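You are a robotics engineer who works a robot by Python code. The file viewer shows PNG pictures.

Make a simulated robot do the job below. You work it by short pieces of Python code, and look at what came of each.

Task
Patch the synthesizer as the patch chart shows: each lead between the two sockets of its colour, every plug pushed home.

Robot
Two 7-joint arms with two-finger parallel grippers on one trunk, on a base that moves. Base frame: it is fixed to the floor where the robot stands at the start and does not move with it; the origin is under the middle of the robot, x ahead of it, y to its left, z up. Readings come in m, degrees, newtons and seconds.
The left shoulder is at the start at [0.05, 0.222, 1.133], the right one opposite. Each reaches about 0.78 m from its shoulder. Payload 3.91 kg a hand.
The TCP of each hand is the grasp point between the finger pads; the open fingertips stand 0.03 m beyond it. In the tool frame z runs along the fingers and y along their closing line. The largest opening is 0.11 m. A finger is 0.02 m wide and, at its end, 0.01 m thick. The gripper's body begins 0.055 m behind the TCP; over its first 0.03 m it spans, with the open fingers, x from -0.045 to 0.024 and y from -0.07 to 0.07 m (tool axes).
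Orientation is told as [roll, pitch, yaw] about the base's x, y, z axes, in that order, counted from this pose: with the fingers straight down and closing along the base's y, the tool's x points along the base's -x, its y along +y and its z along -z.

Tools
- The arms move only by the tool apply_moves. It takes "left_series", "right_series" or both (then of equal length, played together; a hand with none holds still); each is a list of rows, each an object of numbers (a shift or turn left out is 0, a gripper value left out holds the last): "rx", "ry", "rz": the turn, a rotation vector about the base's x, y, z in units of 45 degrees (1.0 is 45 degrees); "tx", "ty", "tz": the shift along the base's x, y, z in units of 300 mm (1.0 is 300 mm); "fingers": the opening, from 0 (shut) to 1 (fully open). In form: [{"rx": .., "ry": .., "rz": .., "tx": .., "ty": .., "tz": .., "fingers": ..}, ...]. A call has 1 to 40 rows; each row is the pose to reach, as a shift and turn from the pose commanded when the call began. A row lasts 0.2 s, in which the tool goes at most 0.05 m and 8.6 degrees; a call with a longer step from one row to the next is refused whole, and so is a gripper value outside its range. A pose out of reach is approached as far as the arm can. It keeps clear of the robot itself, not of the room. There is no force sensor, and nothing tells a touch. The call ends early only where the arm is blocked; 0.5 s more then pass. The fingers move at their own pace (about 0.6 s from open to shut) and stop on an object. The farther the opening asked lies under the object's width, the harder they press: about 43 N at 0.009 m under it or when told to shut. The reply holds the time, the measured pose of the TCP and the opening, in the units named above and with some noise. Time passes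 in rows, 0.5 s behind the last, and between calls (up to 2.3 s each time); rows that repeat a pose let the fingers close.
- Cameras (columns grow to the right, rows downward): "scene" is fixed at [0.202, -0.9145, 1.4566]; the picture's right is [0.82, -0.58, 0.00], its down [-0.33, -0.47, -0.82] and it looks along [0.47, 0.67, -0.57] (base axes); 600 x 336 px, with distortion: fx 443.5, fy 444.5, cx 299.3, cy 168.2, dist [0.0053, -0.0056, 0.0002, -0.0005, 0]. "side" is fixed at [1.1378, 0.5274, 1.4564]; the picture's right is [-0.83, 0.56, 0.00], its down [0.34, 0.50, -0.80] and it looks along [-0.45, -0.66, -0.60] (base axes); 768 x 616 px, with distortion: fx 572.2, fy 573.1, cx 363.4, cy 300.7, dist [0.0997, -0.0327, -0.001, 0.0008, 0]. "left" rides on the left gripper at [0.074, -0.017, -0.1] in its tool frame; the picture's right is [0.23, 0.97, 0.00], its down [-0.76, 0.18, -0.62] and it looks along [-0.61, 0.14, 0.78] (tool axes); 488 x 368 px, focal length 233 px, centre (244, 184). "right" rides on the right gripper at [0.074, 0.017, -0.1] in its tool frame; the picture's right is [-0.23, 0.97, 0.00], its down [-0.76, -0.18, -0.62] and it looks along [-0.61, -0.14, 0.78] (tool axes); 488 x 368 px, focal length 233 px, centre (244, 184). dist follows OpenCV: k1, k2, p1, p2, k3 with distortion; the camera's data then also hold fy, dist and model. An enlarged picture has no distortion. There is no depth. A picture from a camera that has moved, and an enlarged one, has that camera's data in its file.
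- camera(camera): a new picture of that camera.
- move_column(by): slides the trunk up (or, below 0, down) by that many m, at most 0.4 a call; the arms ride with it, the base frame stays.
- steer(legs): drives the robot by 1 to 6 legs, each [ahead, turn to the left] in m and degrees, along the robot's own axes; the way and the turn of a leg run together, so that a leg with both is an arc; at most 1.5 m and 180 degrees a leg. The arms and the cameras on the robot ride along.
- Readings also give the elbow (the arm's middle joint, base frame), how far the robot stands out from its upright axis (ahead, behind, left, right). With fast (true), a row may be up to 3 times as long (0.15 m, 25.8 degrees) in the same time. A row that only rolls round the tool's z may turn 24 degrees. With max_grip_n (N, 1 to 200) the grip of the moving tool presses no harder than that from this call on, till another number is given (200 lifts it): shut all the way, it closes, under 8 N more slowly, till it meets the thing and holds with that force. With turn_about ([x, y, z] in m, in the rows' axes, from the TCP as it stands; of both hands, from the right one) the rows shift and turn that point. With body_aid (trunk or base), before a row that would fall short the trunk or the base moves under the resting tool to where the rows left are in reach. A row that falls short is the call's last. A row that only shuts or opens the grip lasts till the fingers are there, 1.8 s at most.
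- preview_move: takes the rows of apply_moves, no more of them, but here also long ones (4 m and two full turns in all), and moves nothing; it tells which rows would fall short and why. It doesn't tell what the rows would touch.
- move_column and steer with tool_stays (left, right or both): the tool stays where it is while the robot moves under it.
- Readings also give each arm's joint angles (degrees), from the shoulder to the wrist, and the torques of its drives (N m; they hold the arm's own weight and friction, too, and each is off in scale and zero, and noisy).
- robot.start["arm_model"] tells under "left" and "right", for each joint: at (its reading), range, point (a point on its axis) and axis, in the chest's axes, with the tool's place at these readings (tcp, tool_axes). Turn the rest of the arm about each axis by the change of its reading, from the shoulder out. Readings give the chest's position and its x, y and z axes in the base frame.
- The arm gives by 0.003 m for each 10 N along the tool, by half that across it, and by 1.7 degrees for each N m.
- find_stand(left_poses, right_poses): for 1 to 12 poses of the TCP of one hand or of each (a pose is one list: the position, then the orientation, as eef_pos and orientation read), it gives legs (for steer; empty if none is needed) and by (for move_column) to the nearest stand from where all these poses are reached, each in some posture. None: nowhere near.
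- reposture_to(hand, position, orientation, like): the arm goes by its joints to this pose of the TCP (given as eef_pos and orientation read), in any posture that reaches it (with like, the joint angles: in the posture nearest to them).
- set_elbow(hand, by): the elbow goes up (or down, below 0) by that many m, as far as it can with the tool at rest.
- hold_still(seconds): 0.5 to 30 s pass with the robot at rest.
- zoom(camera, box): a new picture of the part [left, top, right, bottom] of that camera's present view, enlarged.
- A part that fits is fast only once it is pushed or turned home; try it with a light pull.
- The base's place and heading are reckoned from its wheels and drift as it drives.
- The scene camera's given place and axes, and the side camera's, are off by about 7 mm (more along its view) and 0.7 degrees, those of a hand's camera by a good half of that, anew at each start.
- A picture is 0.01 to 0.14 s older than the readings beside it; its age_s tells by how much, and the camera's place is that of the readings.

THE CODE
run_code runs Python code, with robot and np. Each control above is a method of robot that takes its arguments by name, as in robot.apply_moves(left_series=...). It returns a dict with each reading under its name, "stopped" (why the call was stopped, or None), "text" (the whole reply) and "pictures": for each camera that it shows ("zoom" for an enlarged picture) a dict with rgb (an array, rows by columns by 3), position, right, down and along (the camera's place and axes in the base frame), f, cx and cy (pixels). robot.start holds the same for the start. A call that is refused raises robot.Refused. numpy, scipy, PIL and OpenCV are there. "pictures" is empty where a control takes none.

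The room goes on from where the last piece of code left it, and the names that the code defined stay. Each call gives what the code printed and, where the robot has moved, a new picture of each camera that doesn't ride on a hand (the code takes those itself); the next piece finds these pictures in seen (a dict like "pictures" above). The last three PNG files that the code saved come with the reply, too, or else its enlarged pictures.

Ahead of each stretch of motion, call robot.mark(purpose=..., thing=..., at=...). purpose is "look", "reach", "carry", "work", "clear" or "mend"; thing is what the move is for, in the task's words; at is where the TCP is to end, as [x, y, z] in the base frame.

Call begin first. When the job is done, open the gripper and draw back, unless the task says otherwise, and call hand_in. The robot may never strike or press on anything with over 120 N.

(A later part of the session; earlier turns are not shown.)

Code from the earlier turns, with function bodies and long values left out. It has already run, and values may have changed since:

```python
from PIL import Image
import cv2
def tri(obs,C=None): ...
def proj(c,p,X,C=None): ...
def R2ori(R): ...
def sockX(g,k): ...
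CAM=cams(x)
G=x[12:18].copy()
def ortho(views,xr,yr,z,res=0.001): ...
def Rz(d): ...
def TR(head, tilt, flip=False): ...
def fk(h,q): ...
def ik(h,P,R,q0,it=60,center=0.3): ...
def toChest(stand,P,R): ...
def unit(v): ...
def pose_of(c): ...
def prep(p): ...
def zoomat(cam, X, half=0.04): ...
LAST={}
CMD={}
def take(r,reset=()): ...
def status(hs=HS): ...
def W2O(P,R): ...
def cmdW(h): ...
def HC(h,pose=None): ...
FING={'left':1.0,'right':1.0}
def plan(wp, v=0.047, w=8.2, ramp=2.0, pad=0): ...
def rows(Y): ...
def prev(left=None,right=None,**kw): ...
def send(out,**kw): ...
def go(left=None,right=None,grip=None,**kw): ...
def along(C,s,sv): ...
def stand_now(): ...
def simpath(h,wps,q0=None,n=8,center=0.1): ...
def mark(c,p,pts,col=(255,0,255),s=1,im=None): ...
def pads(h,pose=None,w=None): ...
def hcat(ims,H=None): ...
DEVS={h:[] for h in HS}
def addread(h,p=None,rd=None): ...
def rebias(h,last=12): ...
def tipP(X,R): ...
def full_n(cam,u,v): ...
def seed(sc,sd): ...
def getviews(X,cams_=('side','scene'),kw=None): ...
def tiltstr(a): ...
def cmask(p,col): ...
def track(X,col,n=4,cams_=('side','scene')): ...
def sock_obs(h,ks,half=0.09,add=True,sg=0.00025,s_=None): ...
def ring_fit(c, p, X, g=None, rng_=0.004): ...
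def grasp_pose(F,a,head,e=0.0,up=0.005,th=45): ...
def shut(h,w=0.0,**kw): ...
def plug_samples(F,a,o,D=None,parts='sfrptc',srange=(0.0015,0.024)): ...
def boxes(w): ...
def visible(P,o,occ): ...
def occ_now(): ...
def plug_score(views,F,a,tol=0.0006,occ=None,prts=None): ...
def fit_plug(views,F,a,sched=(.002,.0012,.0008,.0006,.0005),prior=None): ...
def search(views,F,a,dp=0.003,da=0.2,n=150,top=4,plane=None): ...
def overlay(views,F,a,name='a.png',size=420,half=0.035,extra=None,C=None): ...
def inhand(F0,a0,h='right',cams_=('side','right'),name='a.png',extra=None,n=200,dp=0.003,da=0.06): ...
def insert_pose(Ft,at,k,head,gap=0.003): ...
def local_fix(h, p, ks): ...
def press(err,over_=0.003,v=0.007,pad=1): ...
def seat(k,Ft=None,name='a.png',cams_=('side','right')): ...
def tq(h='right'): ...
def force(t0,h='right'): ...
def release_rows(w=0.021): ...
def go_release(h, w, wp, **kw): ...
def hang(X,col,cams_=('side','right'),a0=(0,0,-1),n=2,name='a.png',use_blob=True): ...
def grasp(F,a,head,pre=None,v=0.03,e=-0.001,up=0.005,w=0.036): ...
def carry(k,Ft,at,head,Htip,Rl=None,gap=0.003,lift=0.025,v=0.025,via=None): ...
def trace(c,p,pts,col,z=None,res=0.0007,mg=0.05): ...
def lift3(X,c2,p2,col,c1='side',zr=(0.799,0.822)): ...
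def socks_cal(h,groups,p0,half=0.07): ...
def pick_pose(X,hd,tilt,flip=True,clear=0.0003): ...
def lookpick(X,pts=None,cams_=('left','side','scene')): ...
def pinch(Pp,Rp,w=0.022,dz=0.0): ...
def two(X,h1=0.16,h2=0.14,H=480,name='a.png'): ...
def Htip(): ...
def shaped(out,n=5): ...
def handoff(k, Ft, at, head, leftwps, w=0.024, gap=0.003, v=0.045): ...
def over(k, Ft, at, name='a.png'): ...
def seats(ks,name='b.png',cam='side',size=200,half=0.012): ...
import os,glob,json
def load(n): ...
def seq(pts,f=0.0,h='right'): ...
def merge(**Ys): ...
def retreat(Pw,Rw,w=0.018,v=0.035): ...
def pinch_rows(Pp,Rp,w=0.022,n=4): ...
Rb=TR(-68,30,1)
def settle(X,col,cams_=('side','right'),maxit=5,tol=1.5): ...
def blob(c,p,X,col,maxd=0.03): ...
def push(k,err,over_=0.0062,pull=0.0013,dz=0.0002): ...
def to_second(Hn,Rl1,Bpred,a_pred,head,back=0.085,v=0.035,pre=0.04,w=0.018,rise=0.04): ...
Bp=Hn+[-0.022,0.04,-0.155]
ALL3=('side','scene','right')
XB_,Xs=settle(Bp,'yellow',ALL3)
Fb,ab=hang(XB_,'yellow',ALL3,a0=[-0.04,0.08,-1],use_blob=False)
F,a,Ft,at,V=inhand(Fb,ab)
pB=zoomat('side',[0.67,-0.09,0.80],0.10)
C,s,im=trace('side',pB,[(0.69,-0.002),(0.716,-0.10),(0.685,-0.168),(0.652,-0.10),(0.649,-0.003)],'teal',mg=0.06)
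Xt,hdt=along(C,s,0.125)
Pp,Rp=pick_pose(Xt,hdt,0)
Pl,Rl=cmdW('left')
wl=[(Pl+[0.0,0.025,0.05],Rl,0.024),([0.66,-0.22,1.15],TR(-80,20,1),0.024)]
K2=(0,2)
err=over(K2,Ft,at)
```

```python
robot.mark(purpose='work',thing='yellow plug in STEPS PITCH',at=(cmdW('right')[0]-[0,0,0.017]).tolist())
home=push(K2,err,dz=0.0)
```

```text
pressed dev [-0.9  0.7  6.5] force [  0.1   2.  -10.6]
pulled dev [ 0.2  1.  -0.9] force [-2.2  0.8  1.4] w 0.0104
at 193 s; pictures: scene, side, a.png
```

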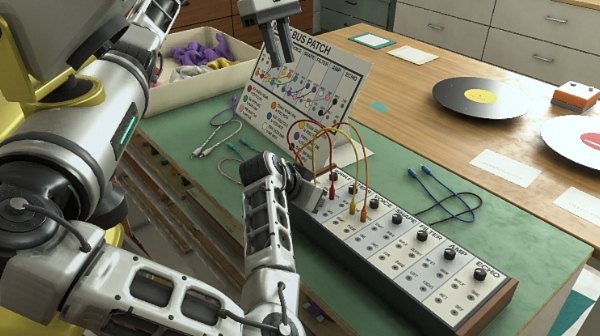

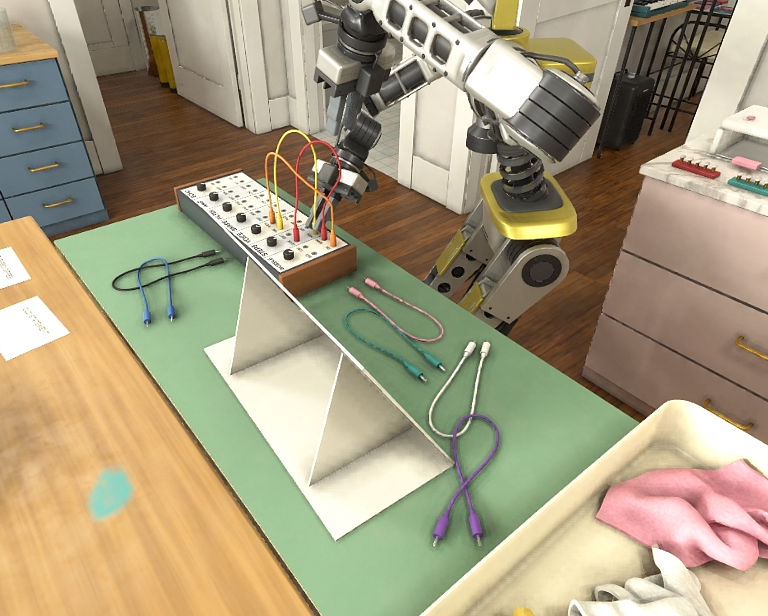

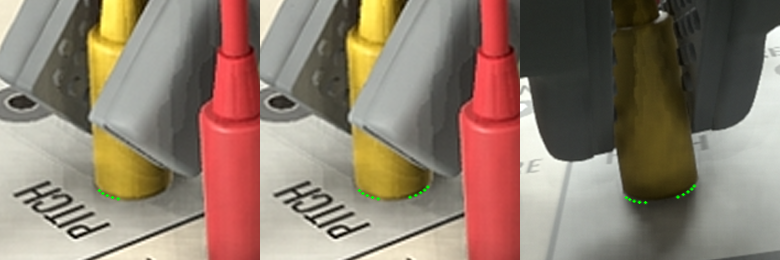

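```python
sn=stand_now();q0=np.array(LAST['left_joint angles'])
def chain(h,q0,q1,n=8):
    out=[]
    for t in np.linspace(0,1,n+1):
        P,R,pts,_=fk(h,q0+t*(q1-q0));Q=Rz(sn[2]);out.append((Q@(P+0.03*R[:,2])+[sn[0],sn[1],sn[3]]))
    return np.array(out)
Pa=np.array([0.70,-0.135,0.95]);Po,Ro=W2O(Pa,Rp);Pc,Rc=toChest(sn,Po,Ro)
for sd_ in([10,85,-10,122,-90,85,-25],[30,80,-40,122,-95,80,-25],[60,75,-70,122,-100,80,-25],[90,80,-100,122,-90,80,-25]):
    q,e,mg,pts=ik('left',Pc,Rc,sd_,center=0.0);print(q.round(),round(e,4),'elbow',(Rz(sn[2])@pts[3]+[sn[0],sn[1],sn[3]]).round(2));print(chain('left',q0,q,5).round(2).tolist())
    simpath('left',[(Pp,Rp),(tipP([0.69,-0.1,1.1],TR(-80,15,1)),TR(-80,15,1)),(tipP([0.595,-0.24,1.16],Rb),Rb),(tipP([0.63,-0.47,1.16],Rb),Rb)],q0=q,center=0.03)
Image.fromarray(np.zeros((8,8,3),np.uint8)).save('a.png')
```

```text
[ 16.  84. -11. 124. -92.  97. -24.] 0.0 elbow [0.57 0.13 1.1 ]
[[0.66, -0.23, 1.12], [0.68, -0.19, 1.08], [0.7, -0.17, 1.04], [0.7, -0.15, 1.0], [0.7, -0.13, 0.96], [0.7, -0.13, 0.92]]
   [ 0.718 -0.125  0.831] [9, 79, -24, 116, -107, 81, -30] margin 20 err 0.0 elbow [0.57 0.12 1.07]
   [ 0.689 -0.093  1.127] [35, 125, -19, 116, -47, 82, -37] margin 20 err 0.0 elbow [0.46 0.15 1.28]
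   [ 0.59  -0.227  1.184] [31, 130, 9, 133, -35, 64, 1] margin 11 err 0.0 elbow [0.44 0.13 1.31]
   [ 0.625 -0.457  1.184] [-33, 147, 62, 105, -57, 59, 30] margin 0 err 0.0237 elbow [ 0.59 -0.06  1.35]
[ 37.  88. -34. 124. -90.  93. -24.] 0.0 elbow [0.57 0.13 1.12]
[[0.66, -0.23, 1.12], [0.68, -0.19, 1.08], [0.7, -0.16, 1.04], [0.7, -0.14, 1.0], [0.7, -0.13, 0.96], [0.7, -0.13, 0.92]]
   [ 0.718 -0.125  0.831] [27, 83, -46, 116, -104, 76, -28] margin 20 err 0.0 elbow [0.58 0.12 1.09]
   [ 0.689 -0.093  1.127] [42, 114, -19, 116, -55, 91, -29] margin 20 err 0.0 elbow [0.49 0.16 1.23]
   [ 0.59  -0.227  1.184] [29, 124, 14, 133, -40, 68, 7] margin 11 err 0.0 elbow [0.47 0.14 1.29]
   [ 0.625 -0.457  1.184] [-33, 147, 62, 105, -57, 59, 30] margin 0 err 0.0235 elbow [ 0.59 -0.06  1.35]
[ 66.  88. -64. 124. -89.  92. -24.] 0.0 elbow [0.57 0.13 1.13]
[[0.66, -0.23, 1.12], [0.69, -0.19, 1.08], [0.7, -0.16, 1.04], [0.7, -0.14, 1.0], [0.7, -0.13, 0.96], [0.7, -0.13, 0.92]]
   [ 0.718 -0.125  0.831] [54, 85, -75, 116, -102, 73, -28] margin 20 err 0.0 elbow [0.58 0.12 1.11]
   [ 0.689 -0.093  1.127] [76, 97, -39, 116, -64, 108, -19] margin 7 err 0.0 elbow [0.53 0.16 1.15]
   [ 0.59  -0.227  1.184] [95, 70, -34, 133, -61, 105, 37] margin 8 err 0.0 elbow [0.63 0.07 1.16]
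   [ 0.625 -0.457  1.184] [107, 31, -67, 104, -87, 94, 41] margin 10 err 0.0 elbow [ 0.68 -0.12  1.22]
[ 97.  89. -96. 124. -89.  91. -24.] 0.0 elbow [0.57 0.13 1.13]
[[0.66, -0.23, 1.12], [0.69, -0.18, 1.08], [0.7, -0.15, 1.04], [0.7, -0.14, 1.0], [0.7, -0.13, 0.95], [0.7, -0.13, 0.92]]
   [ 0.718 -0.125  0.831] [79, 85, -101, 116, -101, 71, -27] margin 20 err 0.0 elbow [0.59 0.12 1.12]
   [ 0.689 -0.093  1.127] [103, 95, -64, 116, -66, 111, -18] margin 4 err 0.0 elbow [0.54 0.15 1.14]
   [ 0.59  -0.227  1.184] [113, 76, -55, 133, -59, 99, 33] margin 6 err 0.0 elbow [0.61 0.09 1.18]
   [ 0.625 -0.457  1.184] [114, 33, -76, 104, -83, 87, 40] margin 13 err 0.0 elbow [ 0.67 -0.11  1.24]
at 193 s; pictures: a.png
```

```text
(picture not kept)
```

```python
robot.mark(purpose='clear',thing='yellow lead',at=[0.565,-0.50,0.965])
send({'right':retreat([0.565,-0.50,0.965],TR(10,45))})
DONE=[(0,0),(0,1),(0,2),(1,2),(1,4),(1,5)];seats(DONE)
Pa=Pp+[0,0,0.05];Po,Ro=W2O(Pa,Rp);Pc,Rc=toChest(stand_now(),Po,Ro)
q,e,mg,pts=ik('left',Pc,Rc,[92,84,-108,119,-96,80,-27],center=0.0);print(q.round(),chain('left',q0,q,5).round(2).tolist())
robot.mark(purpose='reach',thing='teal lead',at=Pp.tolist())
r=take(robot.reposture_to(hand='left',position=Po.tolist(),orientation=R2ori(Ro).tolist(),like=q.tolist()))
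CMD['left']=[Po,Ro];DEVS['left']=[];status()
lookpick(Xt)
```

```text
[  93.   87. -107.  119.  -96.   78.  -28.] [[0.66, -0.23, 1.12], [0.7, -0.18, 1.07], [0.72, -0.15, 1.02], [0.73, -0.14, 0.96], [0.72, -0.13, 0.9], [0.71, -0.12, 0.85]]
left [0.7153, -0.1208, 0.8815] [0.2, 0.1, 86.7] w 0.0242 q [69, 87, -82, 119, -97, 79, -28] elb [0.58 0.13 1.13] dev [0.6 0.5 0.5] [-0.1  0.2 -0. ]
right [0.5597, -0.4961, 0.9643] [0.2, -44.9, 9.6] w 0.0357 q [62, 36, -70, 130, 43, -73, 45] elb [ 0.25 -0.73  1.03] dev [-0.  -0.3 -0.7] [0.1 0.1 0.1]
t 200.5 base [0.2269, -0.2639, -33.0] chest z 1.1373
at 201 s; pictures: scene, side, b.png, a.png
```

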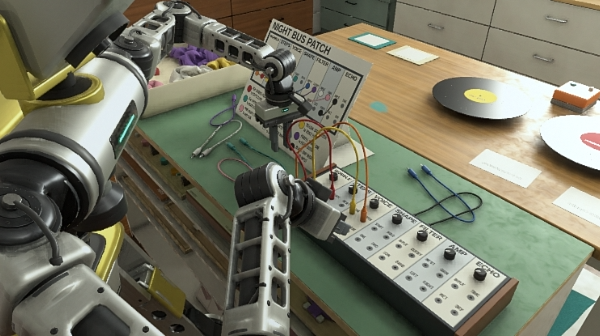

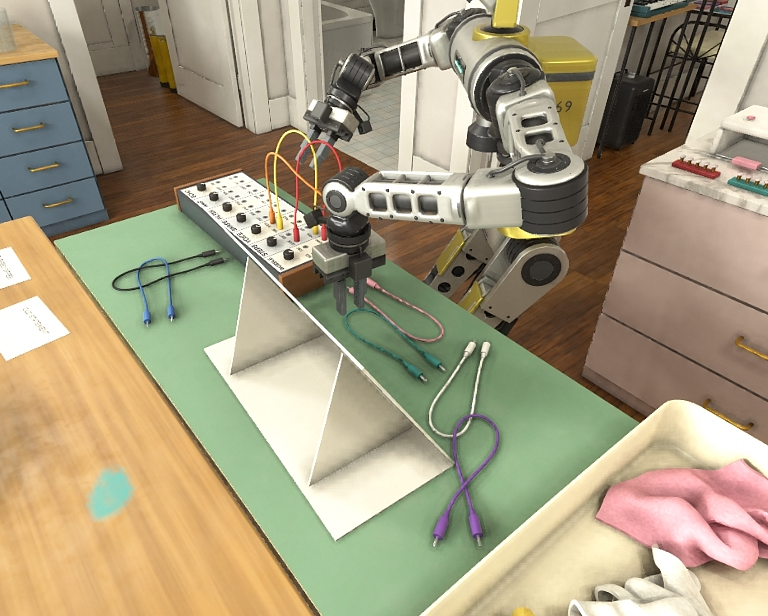

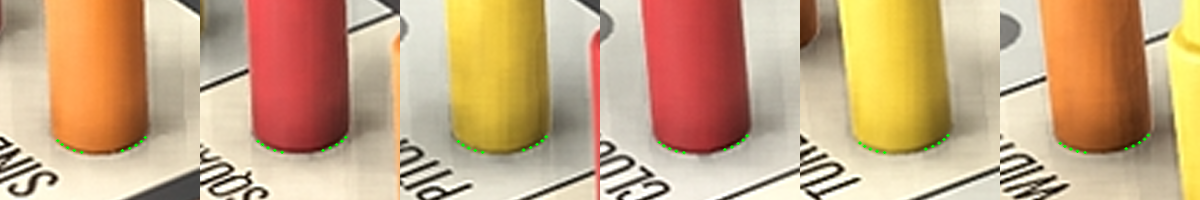

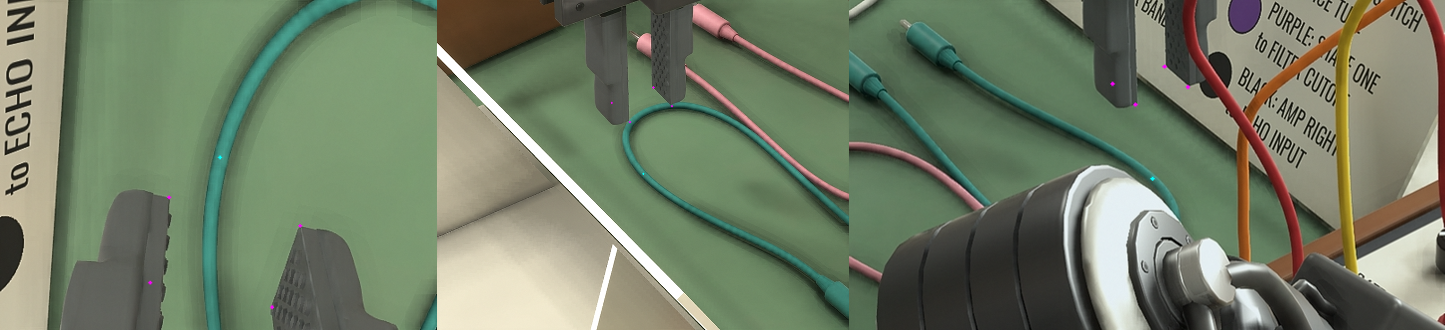

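```python
pinch(Pp,Rp,dz=-0.0003)
assert 0.0015<LAST['left_width']<0.005
R1_=TR(-88,4,1);R2_=TR(-80,12,1);Rb=TR(-70,27,1);Rc_=TR(-68,28,1)
lift=[(tipP([0.712,-0.115,0.92],R1_),R1_,0),(tipP([0.70,-0.125,1.03],R2_),R2_,0),(tipP([0.69,-0.14,1.10],R2_),R2_,0)]
car=[(tipP([0.595,-0.26,1.165],Rb),Rb,0),(tipP([0.59,-0.39,1.17],Rb),Rb,0),(tipP([0.622,-0.465,1.165],Rc_),Rc_,0)]
r=prev(left=lift+car+[(tipP([0.66,-0.64,1.15],Rc_),Rc_,0)])
robot.mark(purpose='carry',thing='teal lead',at=car[-1][0].tolist())
if 'every row' in r['text']:
    send(shaped(plan({'left':lift+car},v=0.032,ramp=3)));status()
    XA,Xs=settle(Htip()+[0.013,-0.028,-0.228],'teal',ALL3)
    FA,aA=hang(XA,'teal',ALL3,use_blob=False)
```

```text
left [0.7166, -0.1212, 0.8314] [0.3, 0.0, 86.8] w 0.0028 q [64, 84, -86, 115, -102, 71, -27] elb [0.59 0.12 1.12] dev [1.9 0.1 0.7] [0.  0.3 0.1]
t 202.3 base [0.2269, -0.2639, -33.0] chest z 1.1373
21 rows: every row is in reach
left [0.6132, -0.4483, 1.1888] [0.1, 27.9, 111.5] w 0.0027 q [106, 30, -65, 104, -86, 96, 41] elb [ 0.67 -0.13  1.22] dev [ 1.1  0.6 -0.9] [ 0.1  0.1 -0.2]
right [0.5597, -0.4962, 0.9644] [0.2, -44.9, 9.6] w 0.0357 q [62, 36, -70, 130, 43, -73, 45] elb [ 0.25 -0.73  1.03] dev [-0.  -0.4 -0.6] [0.1 0.1 0.1]
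t 208.4 base [0.2269, -0.2639, -33.0] chest z 1.1373
track [ 0.636  -0.5091  0.9338] miss 12.7 sd 0.0
lost [0, 2, 0]
plug [ 0.642  -0.5093  0.9214] tilt x 16.0 y 3.7 score 10.5
at 221 s; pictures: scene, side, a.png
```

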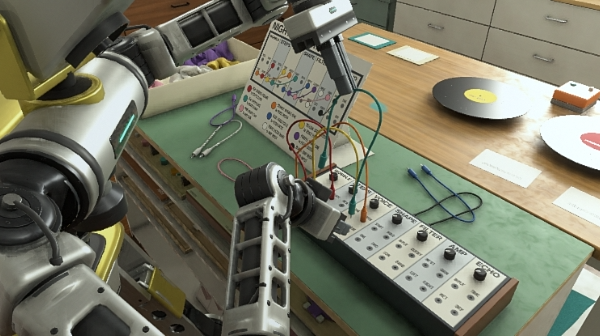

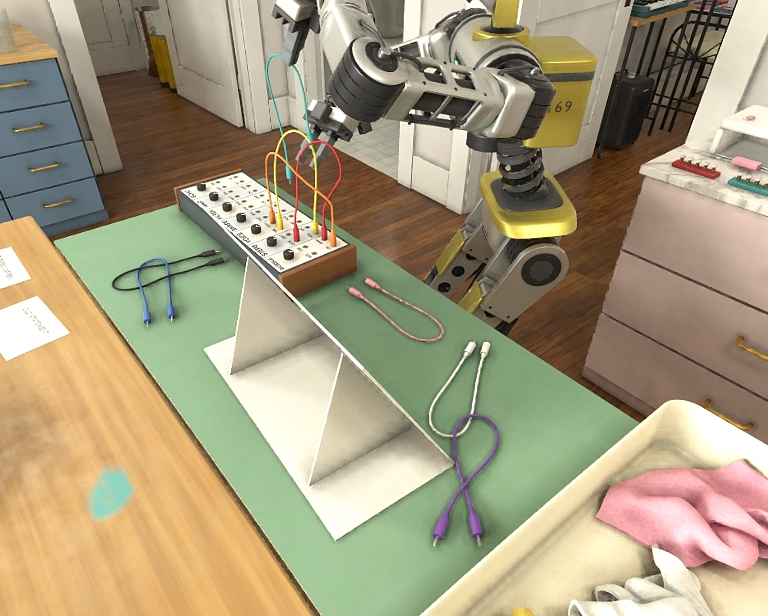

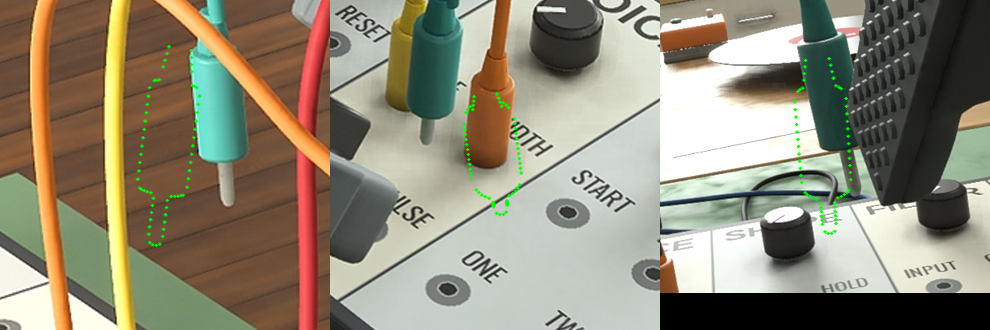

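```python
def settle(X0,col,cams_=ALL3,maxit=8,tol=1.2,maxd=0.04):
    X0=np.array(X0,float);L={c:[] for c in cams_};poses={};frozen=0
    for i in range(maxit):
        for c in cams_:
            p=zoomat(c,X0,0.05);poses[c]=c if c in CAM else HC(c);b=blob(poses[c],p,X0,col,maxd)
            if b is not None:L[c].append(b)
        d=[np.abs(L[c][-1]-L[c][-2]).max()*np.linalg.norm(X0-pose_of(poses[c])[0])*1000 for c in cams_ if len(L[c])>1]
        if len(d)>=2 and max(d)<0.25:break
    ok=[c for c in cams_ if L[c]]
    if len(ok)<2: print('lost',ok);return X0,X0
    Xl,e=tri([(poses[c],L[c][-1]) for c in ok]);Xm,em=tri([(poses[c],np.mean(L[c][:max(1,len(L[c])-1)],0)) for c in ok])
    sd=[round(float(np.std(L[c],0).max()*np.linalg.norm(X0-pose_of(poses[c])[0])*1000),1) for c in ok]
    print('rounds',i+1,ok,'sd',sd,'last',Xl.round(4),'miss %.1f'%(e*1000),'mean',Xm.round(4),'miss %.1f'%(em*1000));return Xl,Xm
XA,Xm=settle(Htip()+[0.013,-0.028,-0.228],'teal')
FA,aA=hang(XA,'teal',ALL3,use_blob=False)
```

```text
rounds 8 ['side', 'scene'] sd [5.5, 6.1] last [ 0.6383 -0.4917  0.9446] miss 0.3 mean [ 0.6384 -0.4974  0.945 ] miss 0.1
plug [ 0.6377 -0.4925  0.933 ] tilt x 1.8 y 1.6 score 23.0
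at 234 s; pictures: a.png
```

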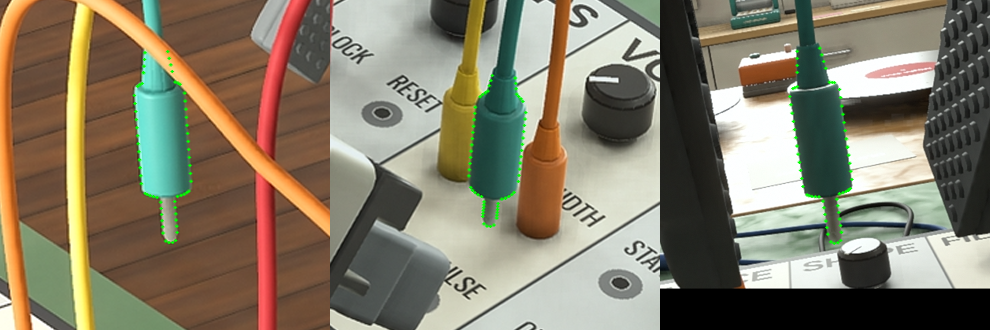

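```python
Fm=np.array([0.638,-0.496,0.933]);am=unit([0.02,0.0,-1])
robot.mark(purpose='reach',thing='first plug of the teal lead',at=grasp_pose(Fm,am,10)[0].tolist())
grasp(Fm,am,10,v=0.025,w=0.04)
F,a,Ft,at,V=inhand(Fm,am)
def okgrip(Ft,at):
    d=Ft-np.array([0.0097,0,0.03]);up=d@at;e=d@np.array([-at[2],0,at[0]]);print('finger above face %.1f mm, axis ahead %.1f mm'%(up*1000,e*1000))
    return 0.0095<LAST['right_width']<0.0115 and 0.003<up<0.009 and -0.01<e<0.006
print(okgrip(Ft,at))
XB_,_=settle(Htip()+[-0.015,0.04,-0.15],'teal',('side','scene'));print((XB_-Htip()).round(3))
```

```text
right [0.6193, -0.4937, 0.9662] [-0.1, -46.1, 9.8] w 0.0104 q [64, 28, -70, 117, 43, -70, 41] elb [ 0.29 -0.72  1.03] dev [0.4 0.8 0.4] [0.1 0.  0.1]
t 236.0 base [0.2269, -0.2639, -33.0] chest z 1.1373
plug [ 0.6359 -0.4963  0.9322] tilt x 1.2 y 0.0 score 22.1 in tool [16.   0.1 31.9] ay 0.000 pitch 44.9
finger above face 5.8 mm, axis ahead -3.2 mm
True
lost []
[-0.015  0.04  -0.15 ]
at 236 s; pictures: scene, side, a.png
```

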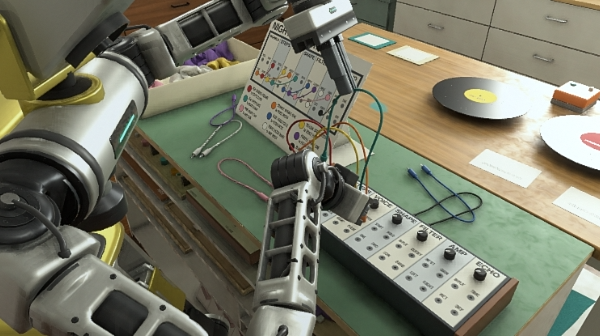

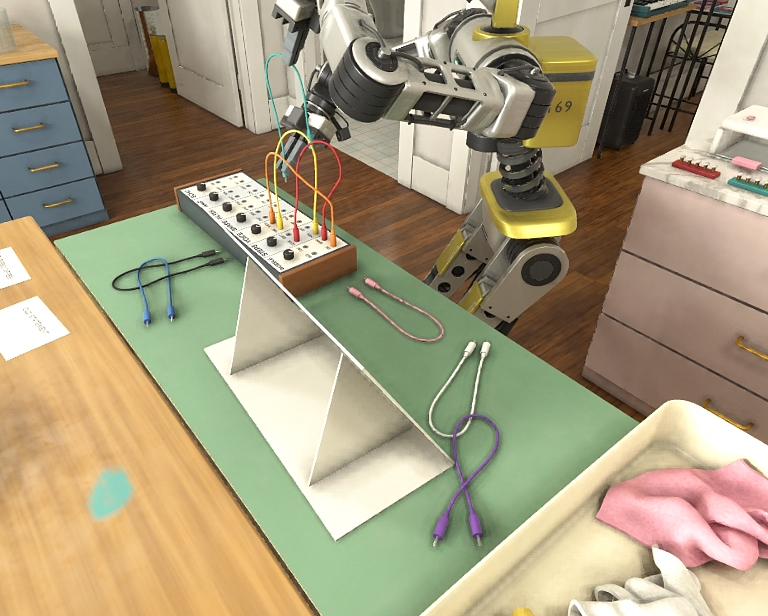

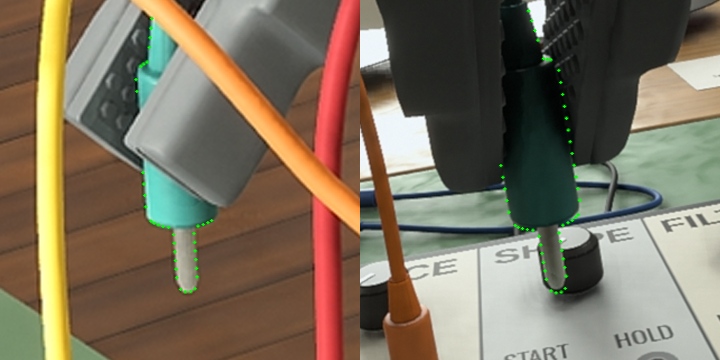

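```python
Boff=seed((322,157),(310,140))-Htip();print(Boff.round(3))
K1=(1,6);Pi,Ri=insert_pose(Ft,at,K1,10);Pl,Rl=cmdW('left')
robot.mark(purpose='carry',thing='teal plug to SHAPE START',at=Pi.tolist())
carry(K1,Ft,at,10,[0.63,-0.452,1.085],lift=0.015,v=0.022)
err=over(K1,Ft,at)
```

```text
[-0.011  0.042 -0.136]
left [0.6189, -0.4368, 1.1082] [0.1, 28.0, 111.9] w 0.0025 q [98, 37, -70, 115, -93, 89, 44] elb [ 0.69 -0.1   1.18] dev [-1.2 -0.8 -1.5] [-0.   0.1  0.2]
right [0.682, -0.4841, 0.9114] [-0.1, -45.0, 9.7] w 0.0104 q [62, 18, -74, 98, 39, -61, 36] elb [ 0.32 -0.68  1.01] dev [-0.3 -1.9  0.2] [-0.1 -0.1 -0. ]
t 237.7 base [0.2269, -0.2639, -33.0] chest z 1.137
hand shift [ 0.83 -0.57 -0.45] tip - socket mm [ 0.83 -0.56  2.55] sockets [(1, 7)] score 21.2 res 0.6
at 238 s; pictures: scene, side, a.png
```

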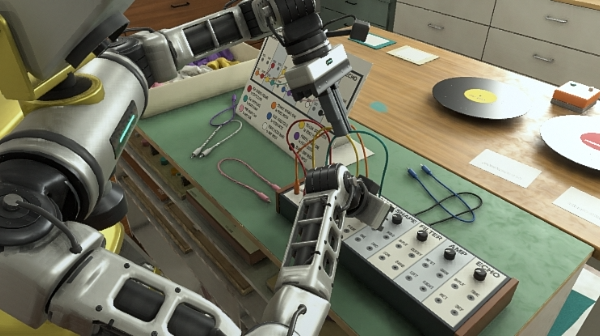

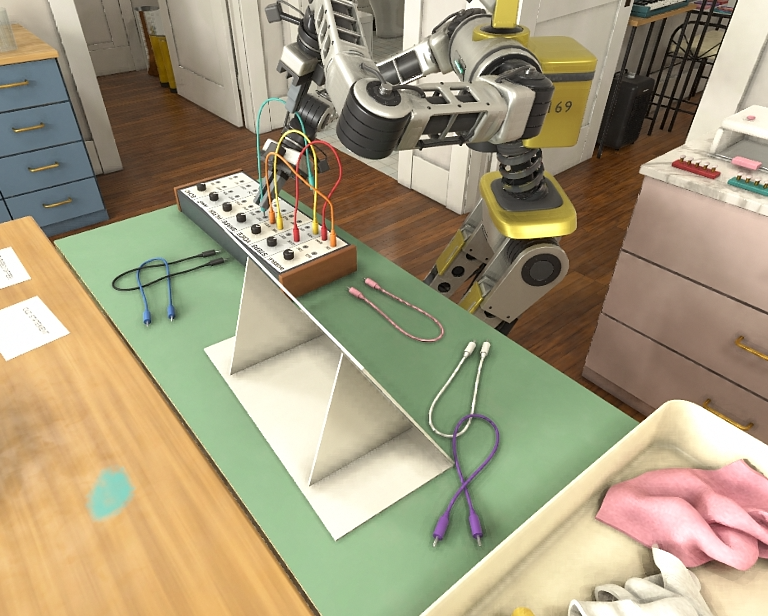

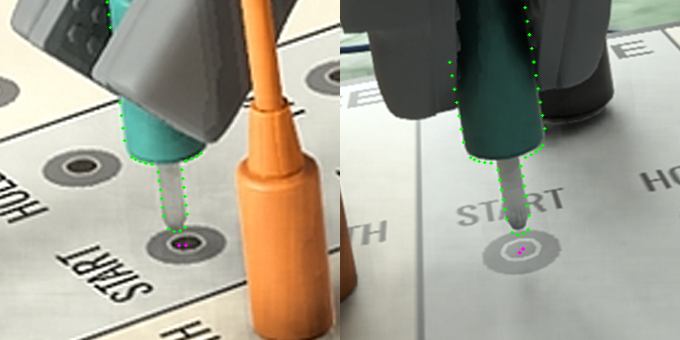

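```python
def gapmm(k,cam='side',p=None):
    # height of the plug's lower edge over the panel, from where its own colour ends
    S=sockX(G,k);p=p or zoomat(cam,S,0.02);o=CAM[cam][0];e1=unit((o-S)*[1,1,0]);e2=np.cross([0,0,1],e1);hs=np.arange(-0.0015,0.0035,0.0001);out=[]
    for ph in np.radians([-40,-25,-10,10,25]):
        X=S+0.006*(np.cos(ph)*e1+np.sin(ph)*e2)+hs[:,None]*[0,0,1];uv=proj(cam,p,X)-.5
        v=cv2.remap(prep(p),uv[None,:,0].astype('f'),uv[None,:,1].astype('f'),cv2.INTER_LINEAR)[0][:,1:];d=np.linalg.norm(v-v[0],axis=1)
        out.append(hs[np.argmax(d>0.5*d[-8:].mean())])
    return round(float(np.median(out))*1000,1)
print('known flush',[gapmm(k) for k in((0,0),(0,1),(1,2))],'known raised',gapmm((0,0),p=load(236)))
robot.mark(purpose='work',thing='teal plug in SHAPE START',at=(cmdW('right')[0]-[0,0,0.017]).tolist())
home=push(K1,err);g=gapmm(K1);print('gap',g);os.replace('a.png','b.png');Image.open('b.png').save('b.png')
if g<0.7:
    Hn=np.array([0.632,-0.462,1.085]);Bp=Hn+Boff
    to_second(Hn,None,Bp,[-0.04,0.1,-1],12,back=0.10,rise=0.04)
    XB_,Xm=settle(Bp,'teal');Fb,ab=hang(XB_,'teal',ALL3,a0=[-0.04,0.1,-1],use_blob=False)
```

```text
known flush [0.2, 0.4, 0.3] known raised 1.7
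pressed dev [-2.  -1.2  4.9] force [ 0.8  1.7 -8.8]
pulled dev [-0.7 -1.  -2.5] force [-2.4  0.5  2.1] w 0.0104
gap 0.4
left [0.6209, -0.4451, 1.109] [0.2, 28.0, 111.9] w 0.0025 q [98, 36, -71, 114, -94, 89, 44] elb [ 0.68 -0.11  1.18] dev [-1.2  0.9 -0.7] [-0.1  0.2  0.1]
right [0.5648, -0.4294, 0.9692] [8.6, -43.8, 5.5] w 0.0356 q [61, 25, -71, 128, 42, -77, 52] elb [ 0.29 -0.7   1.01] dev [ 1.1 -0.5 -0.9] [ 0.2 -0.1 -0.1]
t 243.2 base [0.2269, -0.2639, -33.0] chest z 1.1379
lost []
plug [ 0.6193 -0.423   0.9332] tilt x -3.4 y 9.6 score 19.0
at 243 s; pictures: scene, side, b.png, a.png
```

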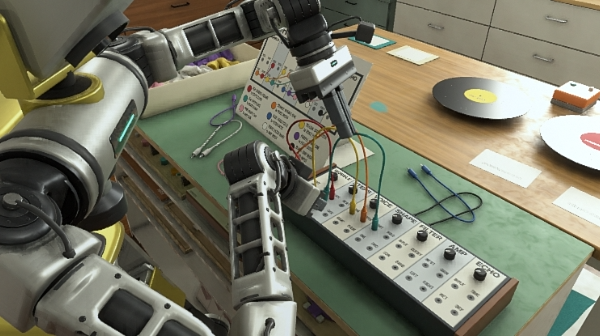

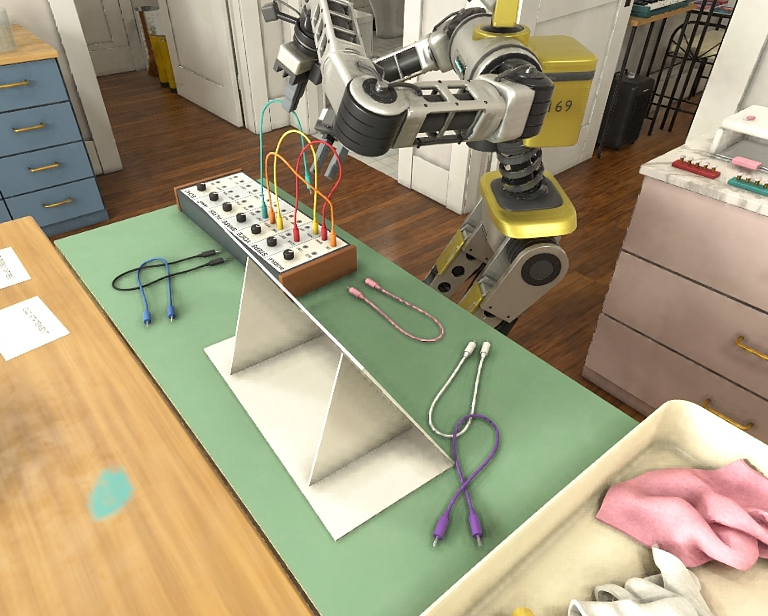

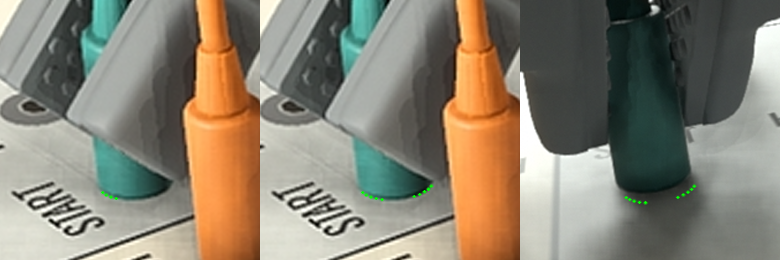

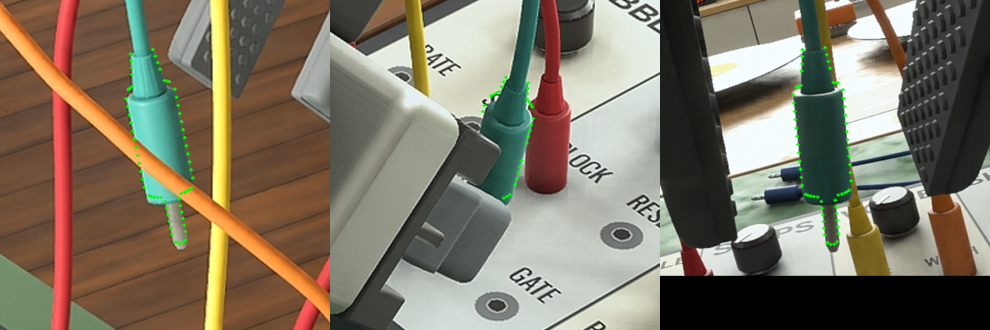

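```python
search0=search
def search(views,F,a,dp=0.003,da=0.2,n=150,top=4,plane=None):
    F,a,sc=search0(views,F,a,dp,da,n,top,plane);prior=None
    if plane is not None: P0,y=plane;prior=lambda F,a:[(F-P0)@y*1.5,(a@y)*0.15]
    o=[(sc,F,a)]
    for d in(-.004,-.002,.002,.004):
        F2,a2=fit_plug(views,F+d*a,a,sched=(.0012,.0008,.0006,.0005),prior=prior);o.append((plug_score(views,F2,a2,0.0004),F2,a2))
    sc,F,a=max(o,key=lambda t:t[0]);return F,a,sc
Fb,ab=hang(Fb-0.0105*ab,'teal',ALL3,a0=ab,use_blob=False,name='b.png')
if abs(Fb[2]-0.9312)<0.001:
    grasp(Fb,ab,12,v=0.025)
    F,a,Ft,at,V=inhand(Fb,ab);print(okgrip(Ft,at))
pA=zoomat('side',[0.94,-0.44,0.80],0.11);ps=zoomat('scene',[0.95,-0.44,0.80],0.085)
o=ortho([('side',pA)],(0.79,1.08),(-0.58,-0.26),0.803,res=0.0007)
Image.fromarray(hcat([o,ps['rgb']],410)).save('c.png')
```

```text
plug [ 0.6191 -0.4227  0.9313] tilt x -3.4 y 9.6 score 22.7
right [0.6032, -0.4282, 0.963] [13.4, -42.7, 2.1] w 0.0104 q [61, 22, -70, 119, 45, -72, 48] elb [ 0.31 -0.69  1.01] dev [ 0.1 -1.2 -1.1] [-0.2  0.1 -0.1]
t 244.8 base [0.2269, -0.2639, -33.0] chest z 1.1379
plug [ 0.6192 -0.4227  0.9314] tilt x -3.5 y 9.5 score 21.6 in tool [13.8  0.  32.8] ay 0.000 pitch 45.0
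finger above face 4.9 mm, axis ahead -0.9 mm
True
at 245 s; pictures: scene, side, b.png, a.png, c.png
```

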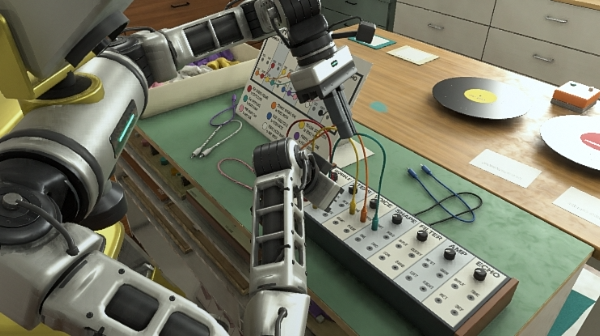

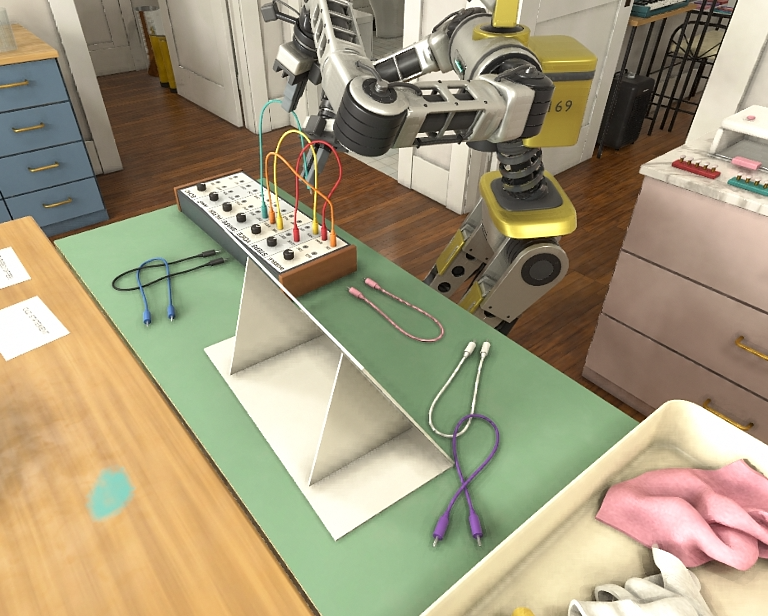

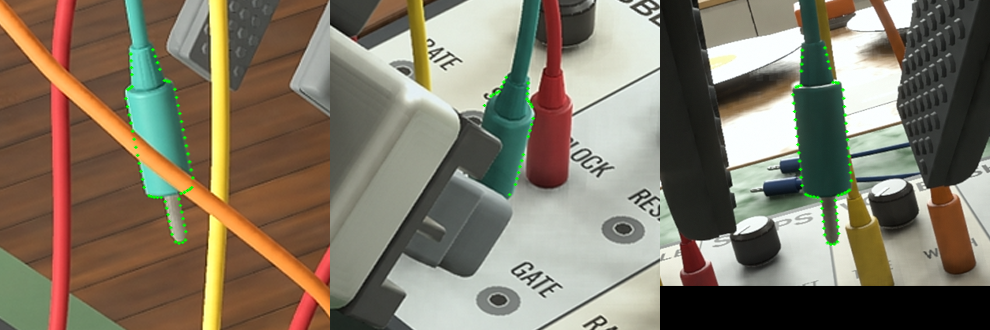

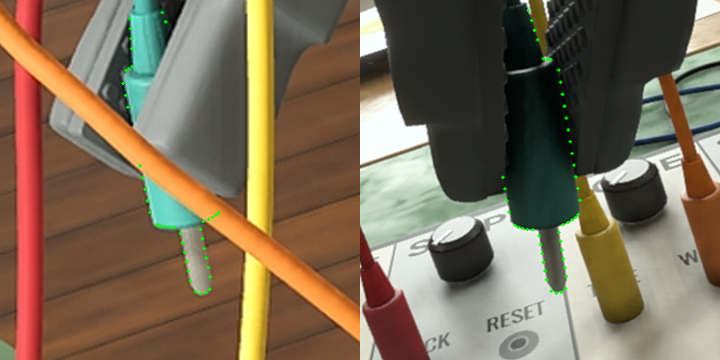

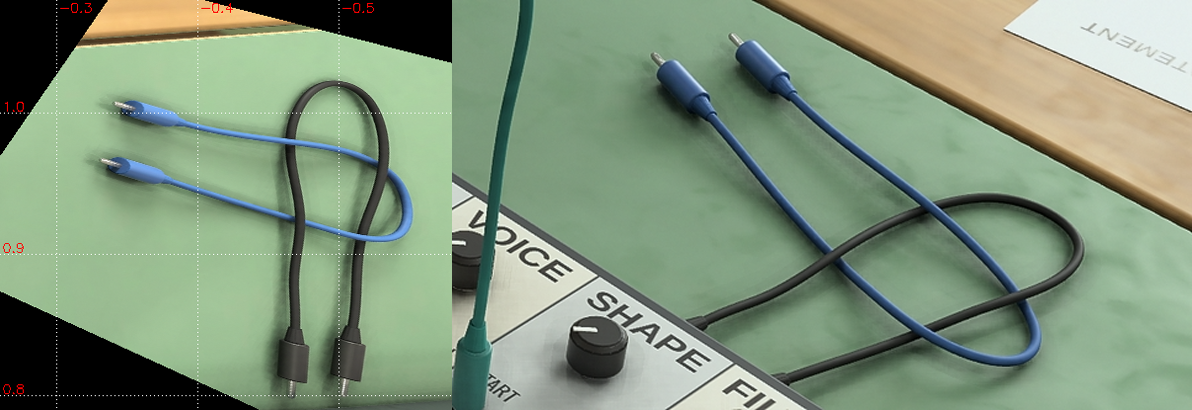

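```python
C,s,im=trace('side',pA,[(0.952,-0.38),(0.932,-0.445),(0.917,-0.495),(0.928,-0.549),(0.973,-0.50),(0.993,-0.39)],'blue');print(s[-1])
for sv in(.15,.16,.17,.18):
    X,hd=along(C,s,sv);Y=lift3(X,'scene',ps,'blue');print(sv,X.round(4),round(hd),None if Y is None else Y.round(4))
Pl,Rl=cmdW('left')
wl=[(Pl+[0.01,0.015,0.05],Rl,0.024),([0.79,-0.49,1.14],TR(-55,38,1),0.022)]
K2=(0,3)
robot.mark(purpose='carry',thing='teal plug to STEPS GATE',at=insert_pose(Ft,at,K2,12)[0].tolist())
handoff(K2,Ft,at,12,wl)
err=over(K2,Ft,at)
```

```text
0.3665669751837865
0.15 [ 0.911  -0.5253  0.8027] -92 [ 0.9128 -0.5169  0.8079]
0.16 [ 0.9117 -0.5352  0.8027] -75 [ 0.9136 -0.5266  0.808 ]
0.17 [ 0.9162 -0.544   0.8027] -45 [ 0.9177 -0.5366  0.8072]
0.18 [ 0.9249 -0.5485  0.8027] -11 [ 0.9258 -0.5442  0.8053]
left [0.7847, -0.4869, 1.1408] [0.3, 38.0, 124.7] w 0.0227 q [97, 32, -71, 84, -105, 80, 29] elb [ 0.68 -0.13  1.18] dev [-0.1  0.2  0.8] [-0.1  0.2 -0.1]
right [0.6285, -0.3958, 0.9075] [-0.3, -45.0, 11.7] w 0.0099 q [60, 13, -80, 111, 29, -71, 50] elb [ 0.34 -0.66  0.99] dev [ 0.1 -0.9 -2.8] [-0.2  0.  -0.2]
t 247.5 base [0.2269, -0.2639, -33.0] chest z 1.1383
hand shift [ 0.48 -0.05 -1.8 ] tip - socket mm [ 0.48 -0.04  1.2 ] sockets [(0, 4)] score 21.8 res 1.2
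at 248 s; pictures: scene, side, a.png
```

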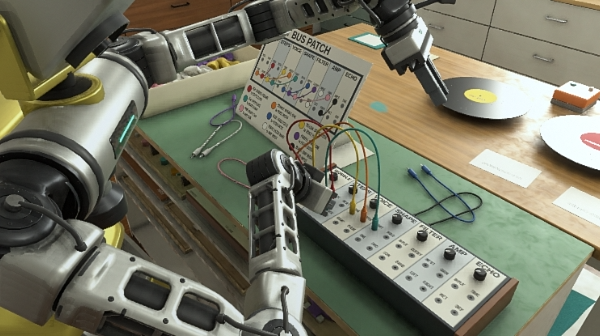

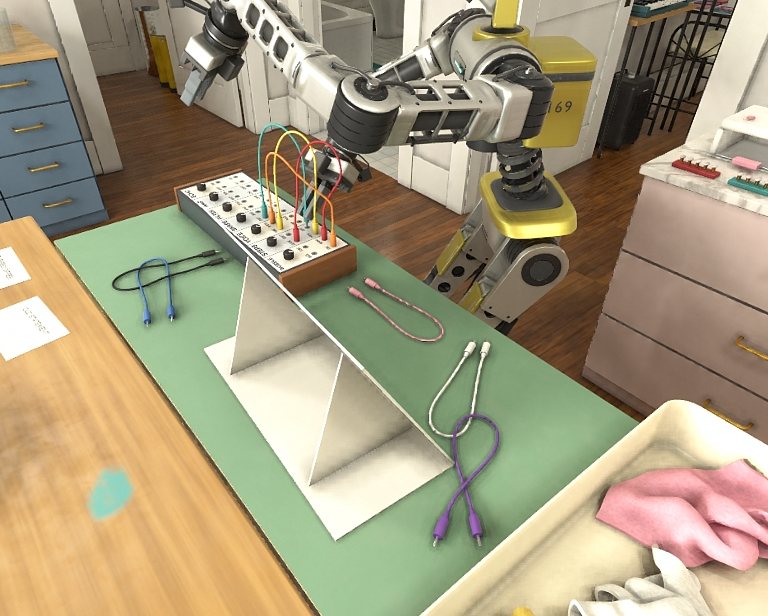

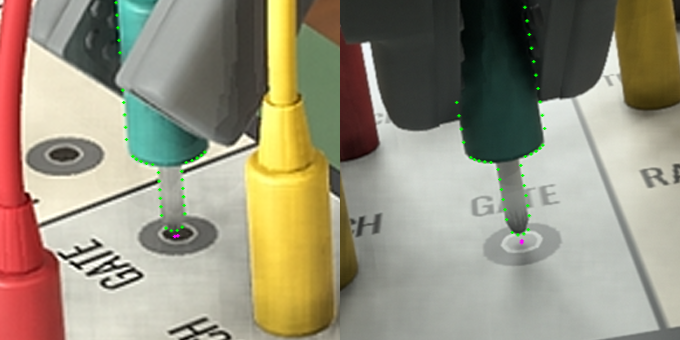

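```python
robot.mark(purpose='work',thing='teal plug in STEPS GATE',at=(cmdW('right')[0]-[0,0,0.015]).tolist())
home=push(K2,err);print('gap',gapmm(K2))
Xb=np.array([0.9165,-0.534,0.8074]);Pp,Rp=pick_pose(Xb,-54,36);Pp[2]+=0.0012
wl=[(Pp+[-0.03,0.02,0.13],Rp,0.02),(Pp+[-0.002,0.003,0.02],Rp,0.019)]
simpath('left',[(a_,b_) for a_,b_,c_ in wl]+[(Pp,Rp)],center=0.03);print(Pp-0.19*Rp[:,2])
```

```text
pressed dev [-1.6 -1.4  3.3] force [ 1.5  0.6 -7.9]
pulled dev [-0.2 -1.2 -4. ] force [-0.4 -0.5  8.9] w 0.0099
gap 0.3
   [ 0.881 -0.506  0.963] [83, 27, -80, 62, -108, 58, 16] margin 38 err 0.0 elbow [ 0.68 -0.15  1.1 ]
   [ 0.909 -0.523  0.853] [74, 15, -81, 36, -103, 44, 0] margin 34 err 0.0 elbow [ 0.66 -0.21  1.06]
   [ 0.911 -0.526  0.833] [73, 11, -81, 29, -100, 42, -5] margin 27 err 0.0 elbow [ 0.65 -0.23  1.05]
[ 0.84510449 -0.43573252  0.98628526]
at 250 s; pictures: scene, side, a.png
```

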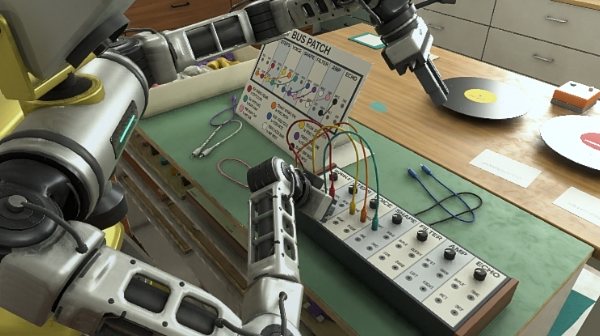

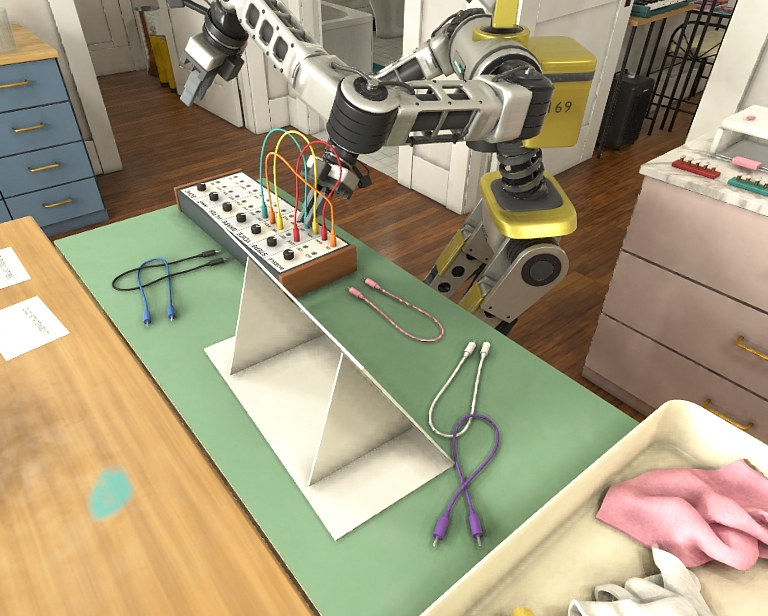

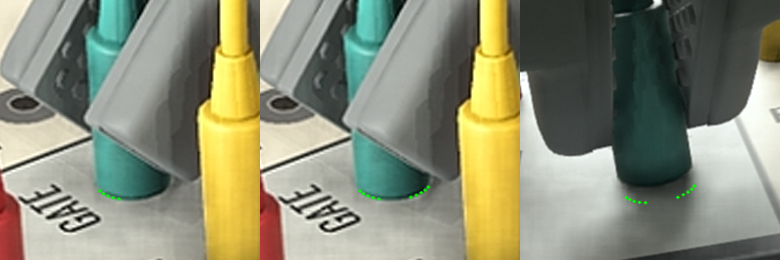

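```python
robot.mark(purpose='reach',thing='blue lead',at=Pp.tolist())
YR=retreat([0.57,-0.555,0.96],TR(8,45));YL=plan({'left':wl})['left'];y=np.zeros((2,7));y[:,6]=FING['left']
send(merge(right=YR,left=np.r_[y,YL]));status()
addread('right',robot.camera(camera='right')['pictures']['right']);print(rebias('right',4))
lookpick(Xb)
```

```text
left [0.903, -0.5208, 0.8539] [0.0, 36.0, 125.5] w 0.0195 q [72, 15, -76, 37, -108, 46, 0] elb [ 0.66 -0.21  1.05] dev [-0.3  0.1  1.3] [ 0.  -0.  -0.2]
right [0.5633, -0.5502, 0.9576] [0.2, -45.0, 7.6] w 0.036 q [63, 44, -70, 126, 47, -66, 40] elb [ 0.21 -0.75  1.04] dev [-1.1  0.6 -2.4] [0.1 0.  0.1]
t 253.8 base [0.2269, -0.2639, -33.0] chest z 1.1363
[-0.7  0.2 -2.5 -0.9  0.5 -0.7]
at 254 s; pictures: scene, side, a.png
```

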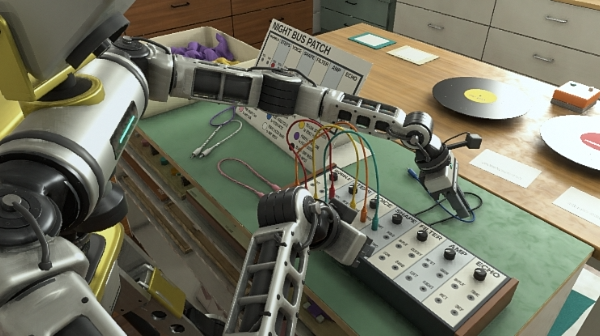

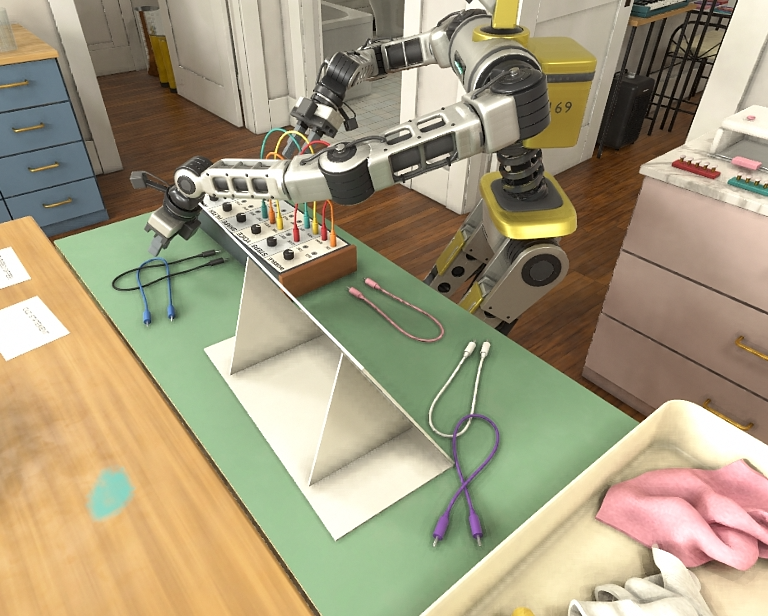

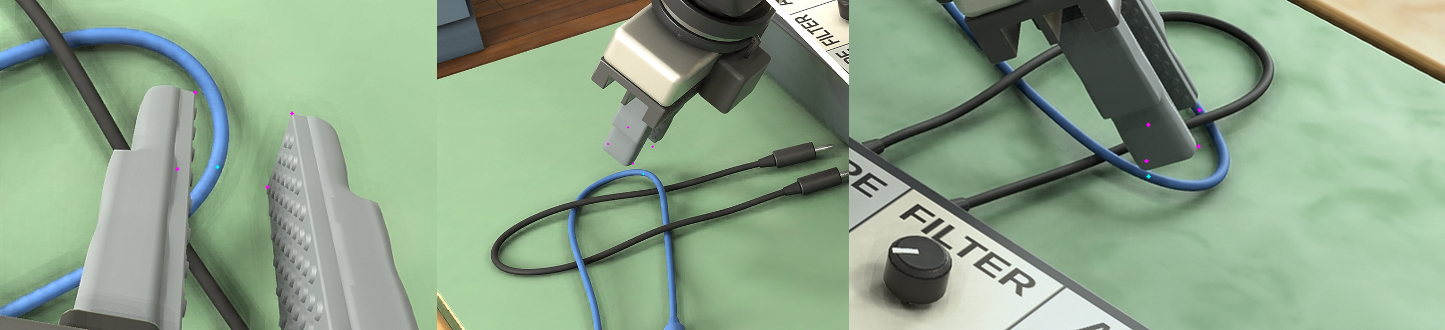

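```python
pinch(Pp,Rp,w=0.019,dz=-0.0012)
assert 0.001<LAST['left_width']<0.0045
Ra=TR(-54,38,1);Rb=TR(-54,40,1)
wp=[(tipP([0.908,-0.535,0.86],Ra),Ra,0),(tipP([0.895,-0.53,0.96],Rb),Rb,0),(tipP([0.89,-0.51,1.10],Rb),Rb,0)]
robot.mark(purpose='carry',thing='blue lead',at=wp[-1][0].tolist())
r=go(left=wp,v=0.018);status(['left'])
two([0.92,-0.48,0.90],0.18,0.16,400)
```

```text
left [0.9053, -0.5255, 0.8324] [0.1, 36.1, 125.4] w 0.0022 q [71, 10, -75, 28, -105, 43, -6] elb [ 0.64 -0.23  1.05] dev [-0.  -1.6  1. ] [-0.1  0.  -0.3]
t 255.3 base [0.2269, -0.2639, -33.0] chest z 1.1363
left [0.8747, -0.4927, 1.1222] [0.0, 40.1, 125.7] w 0.0022 q [96, 28, -72, 63, -104, 71, 14] elb [ 0.68 -0.15  1.17] dev [0.5 0.4 0.8] [-0.1 -0.1  0. ]
t 259.5 base [0.2269, -0.2639, -33.0] chest z 1.1386
at 261 s; pictures: scene, side, a.png
```

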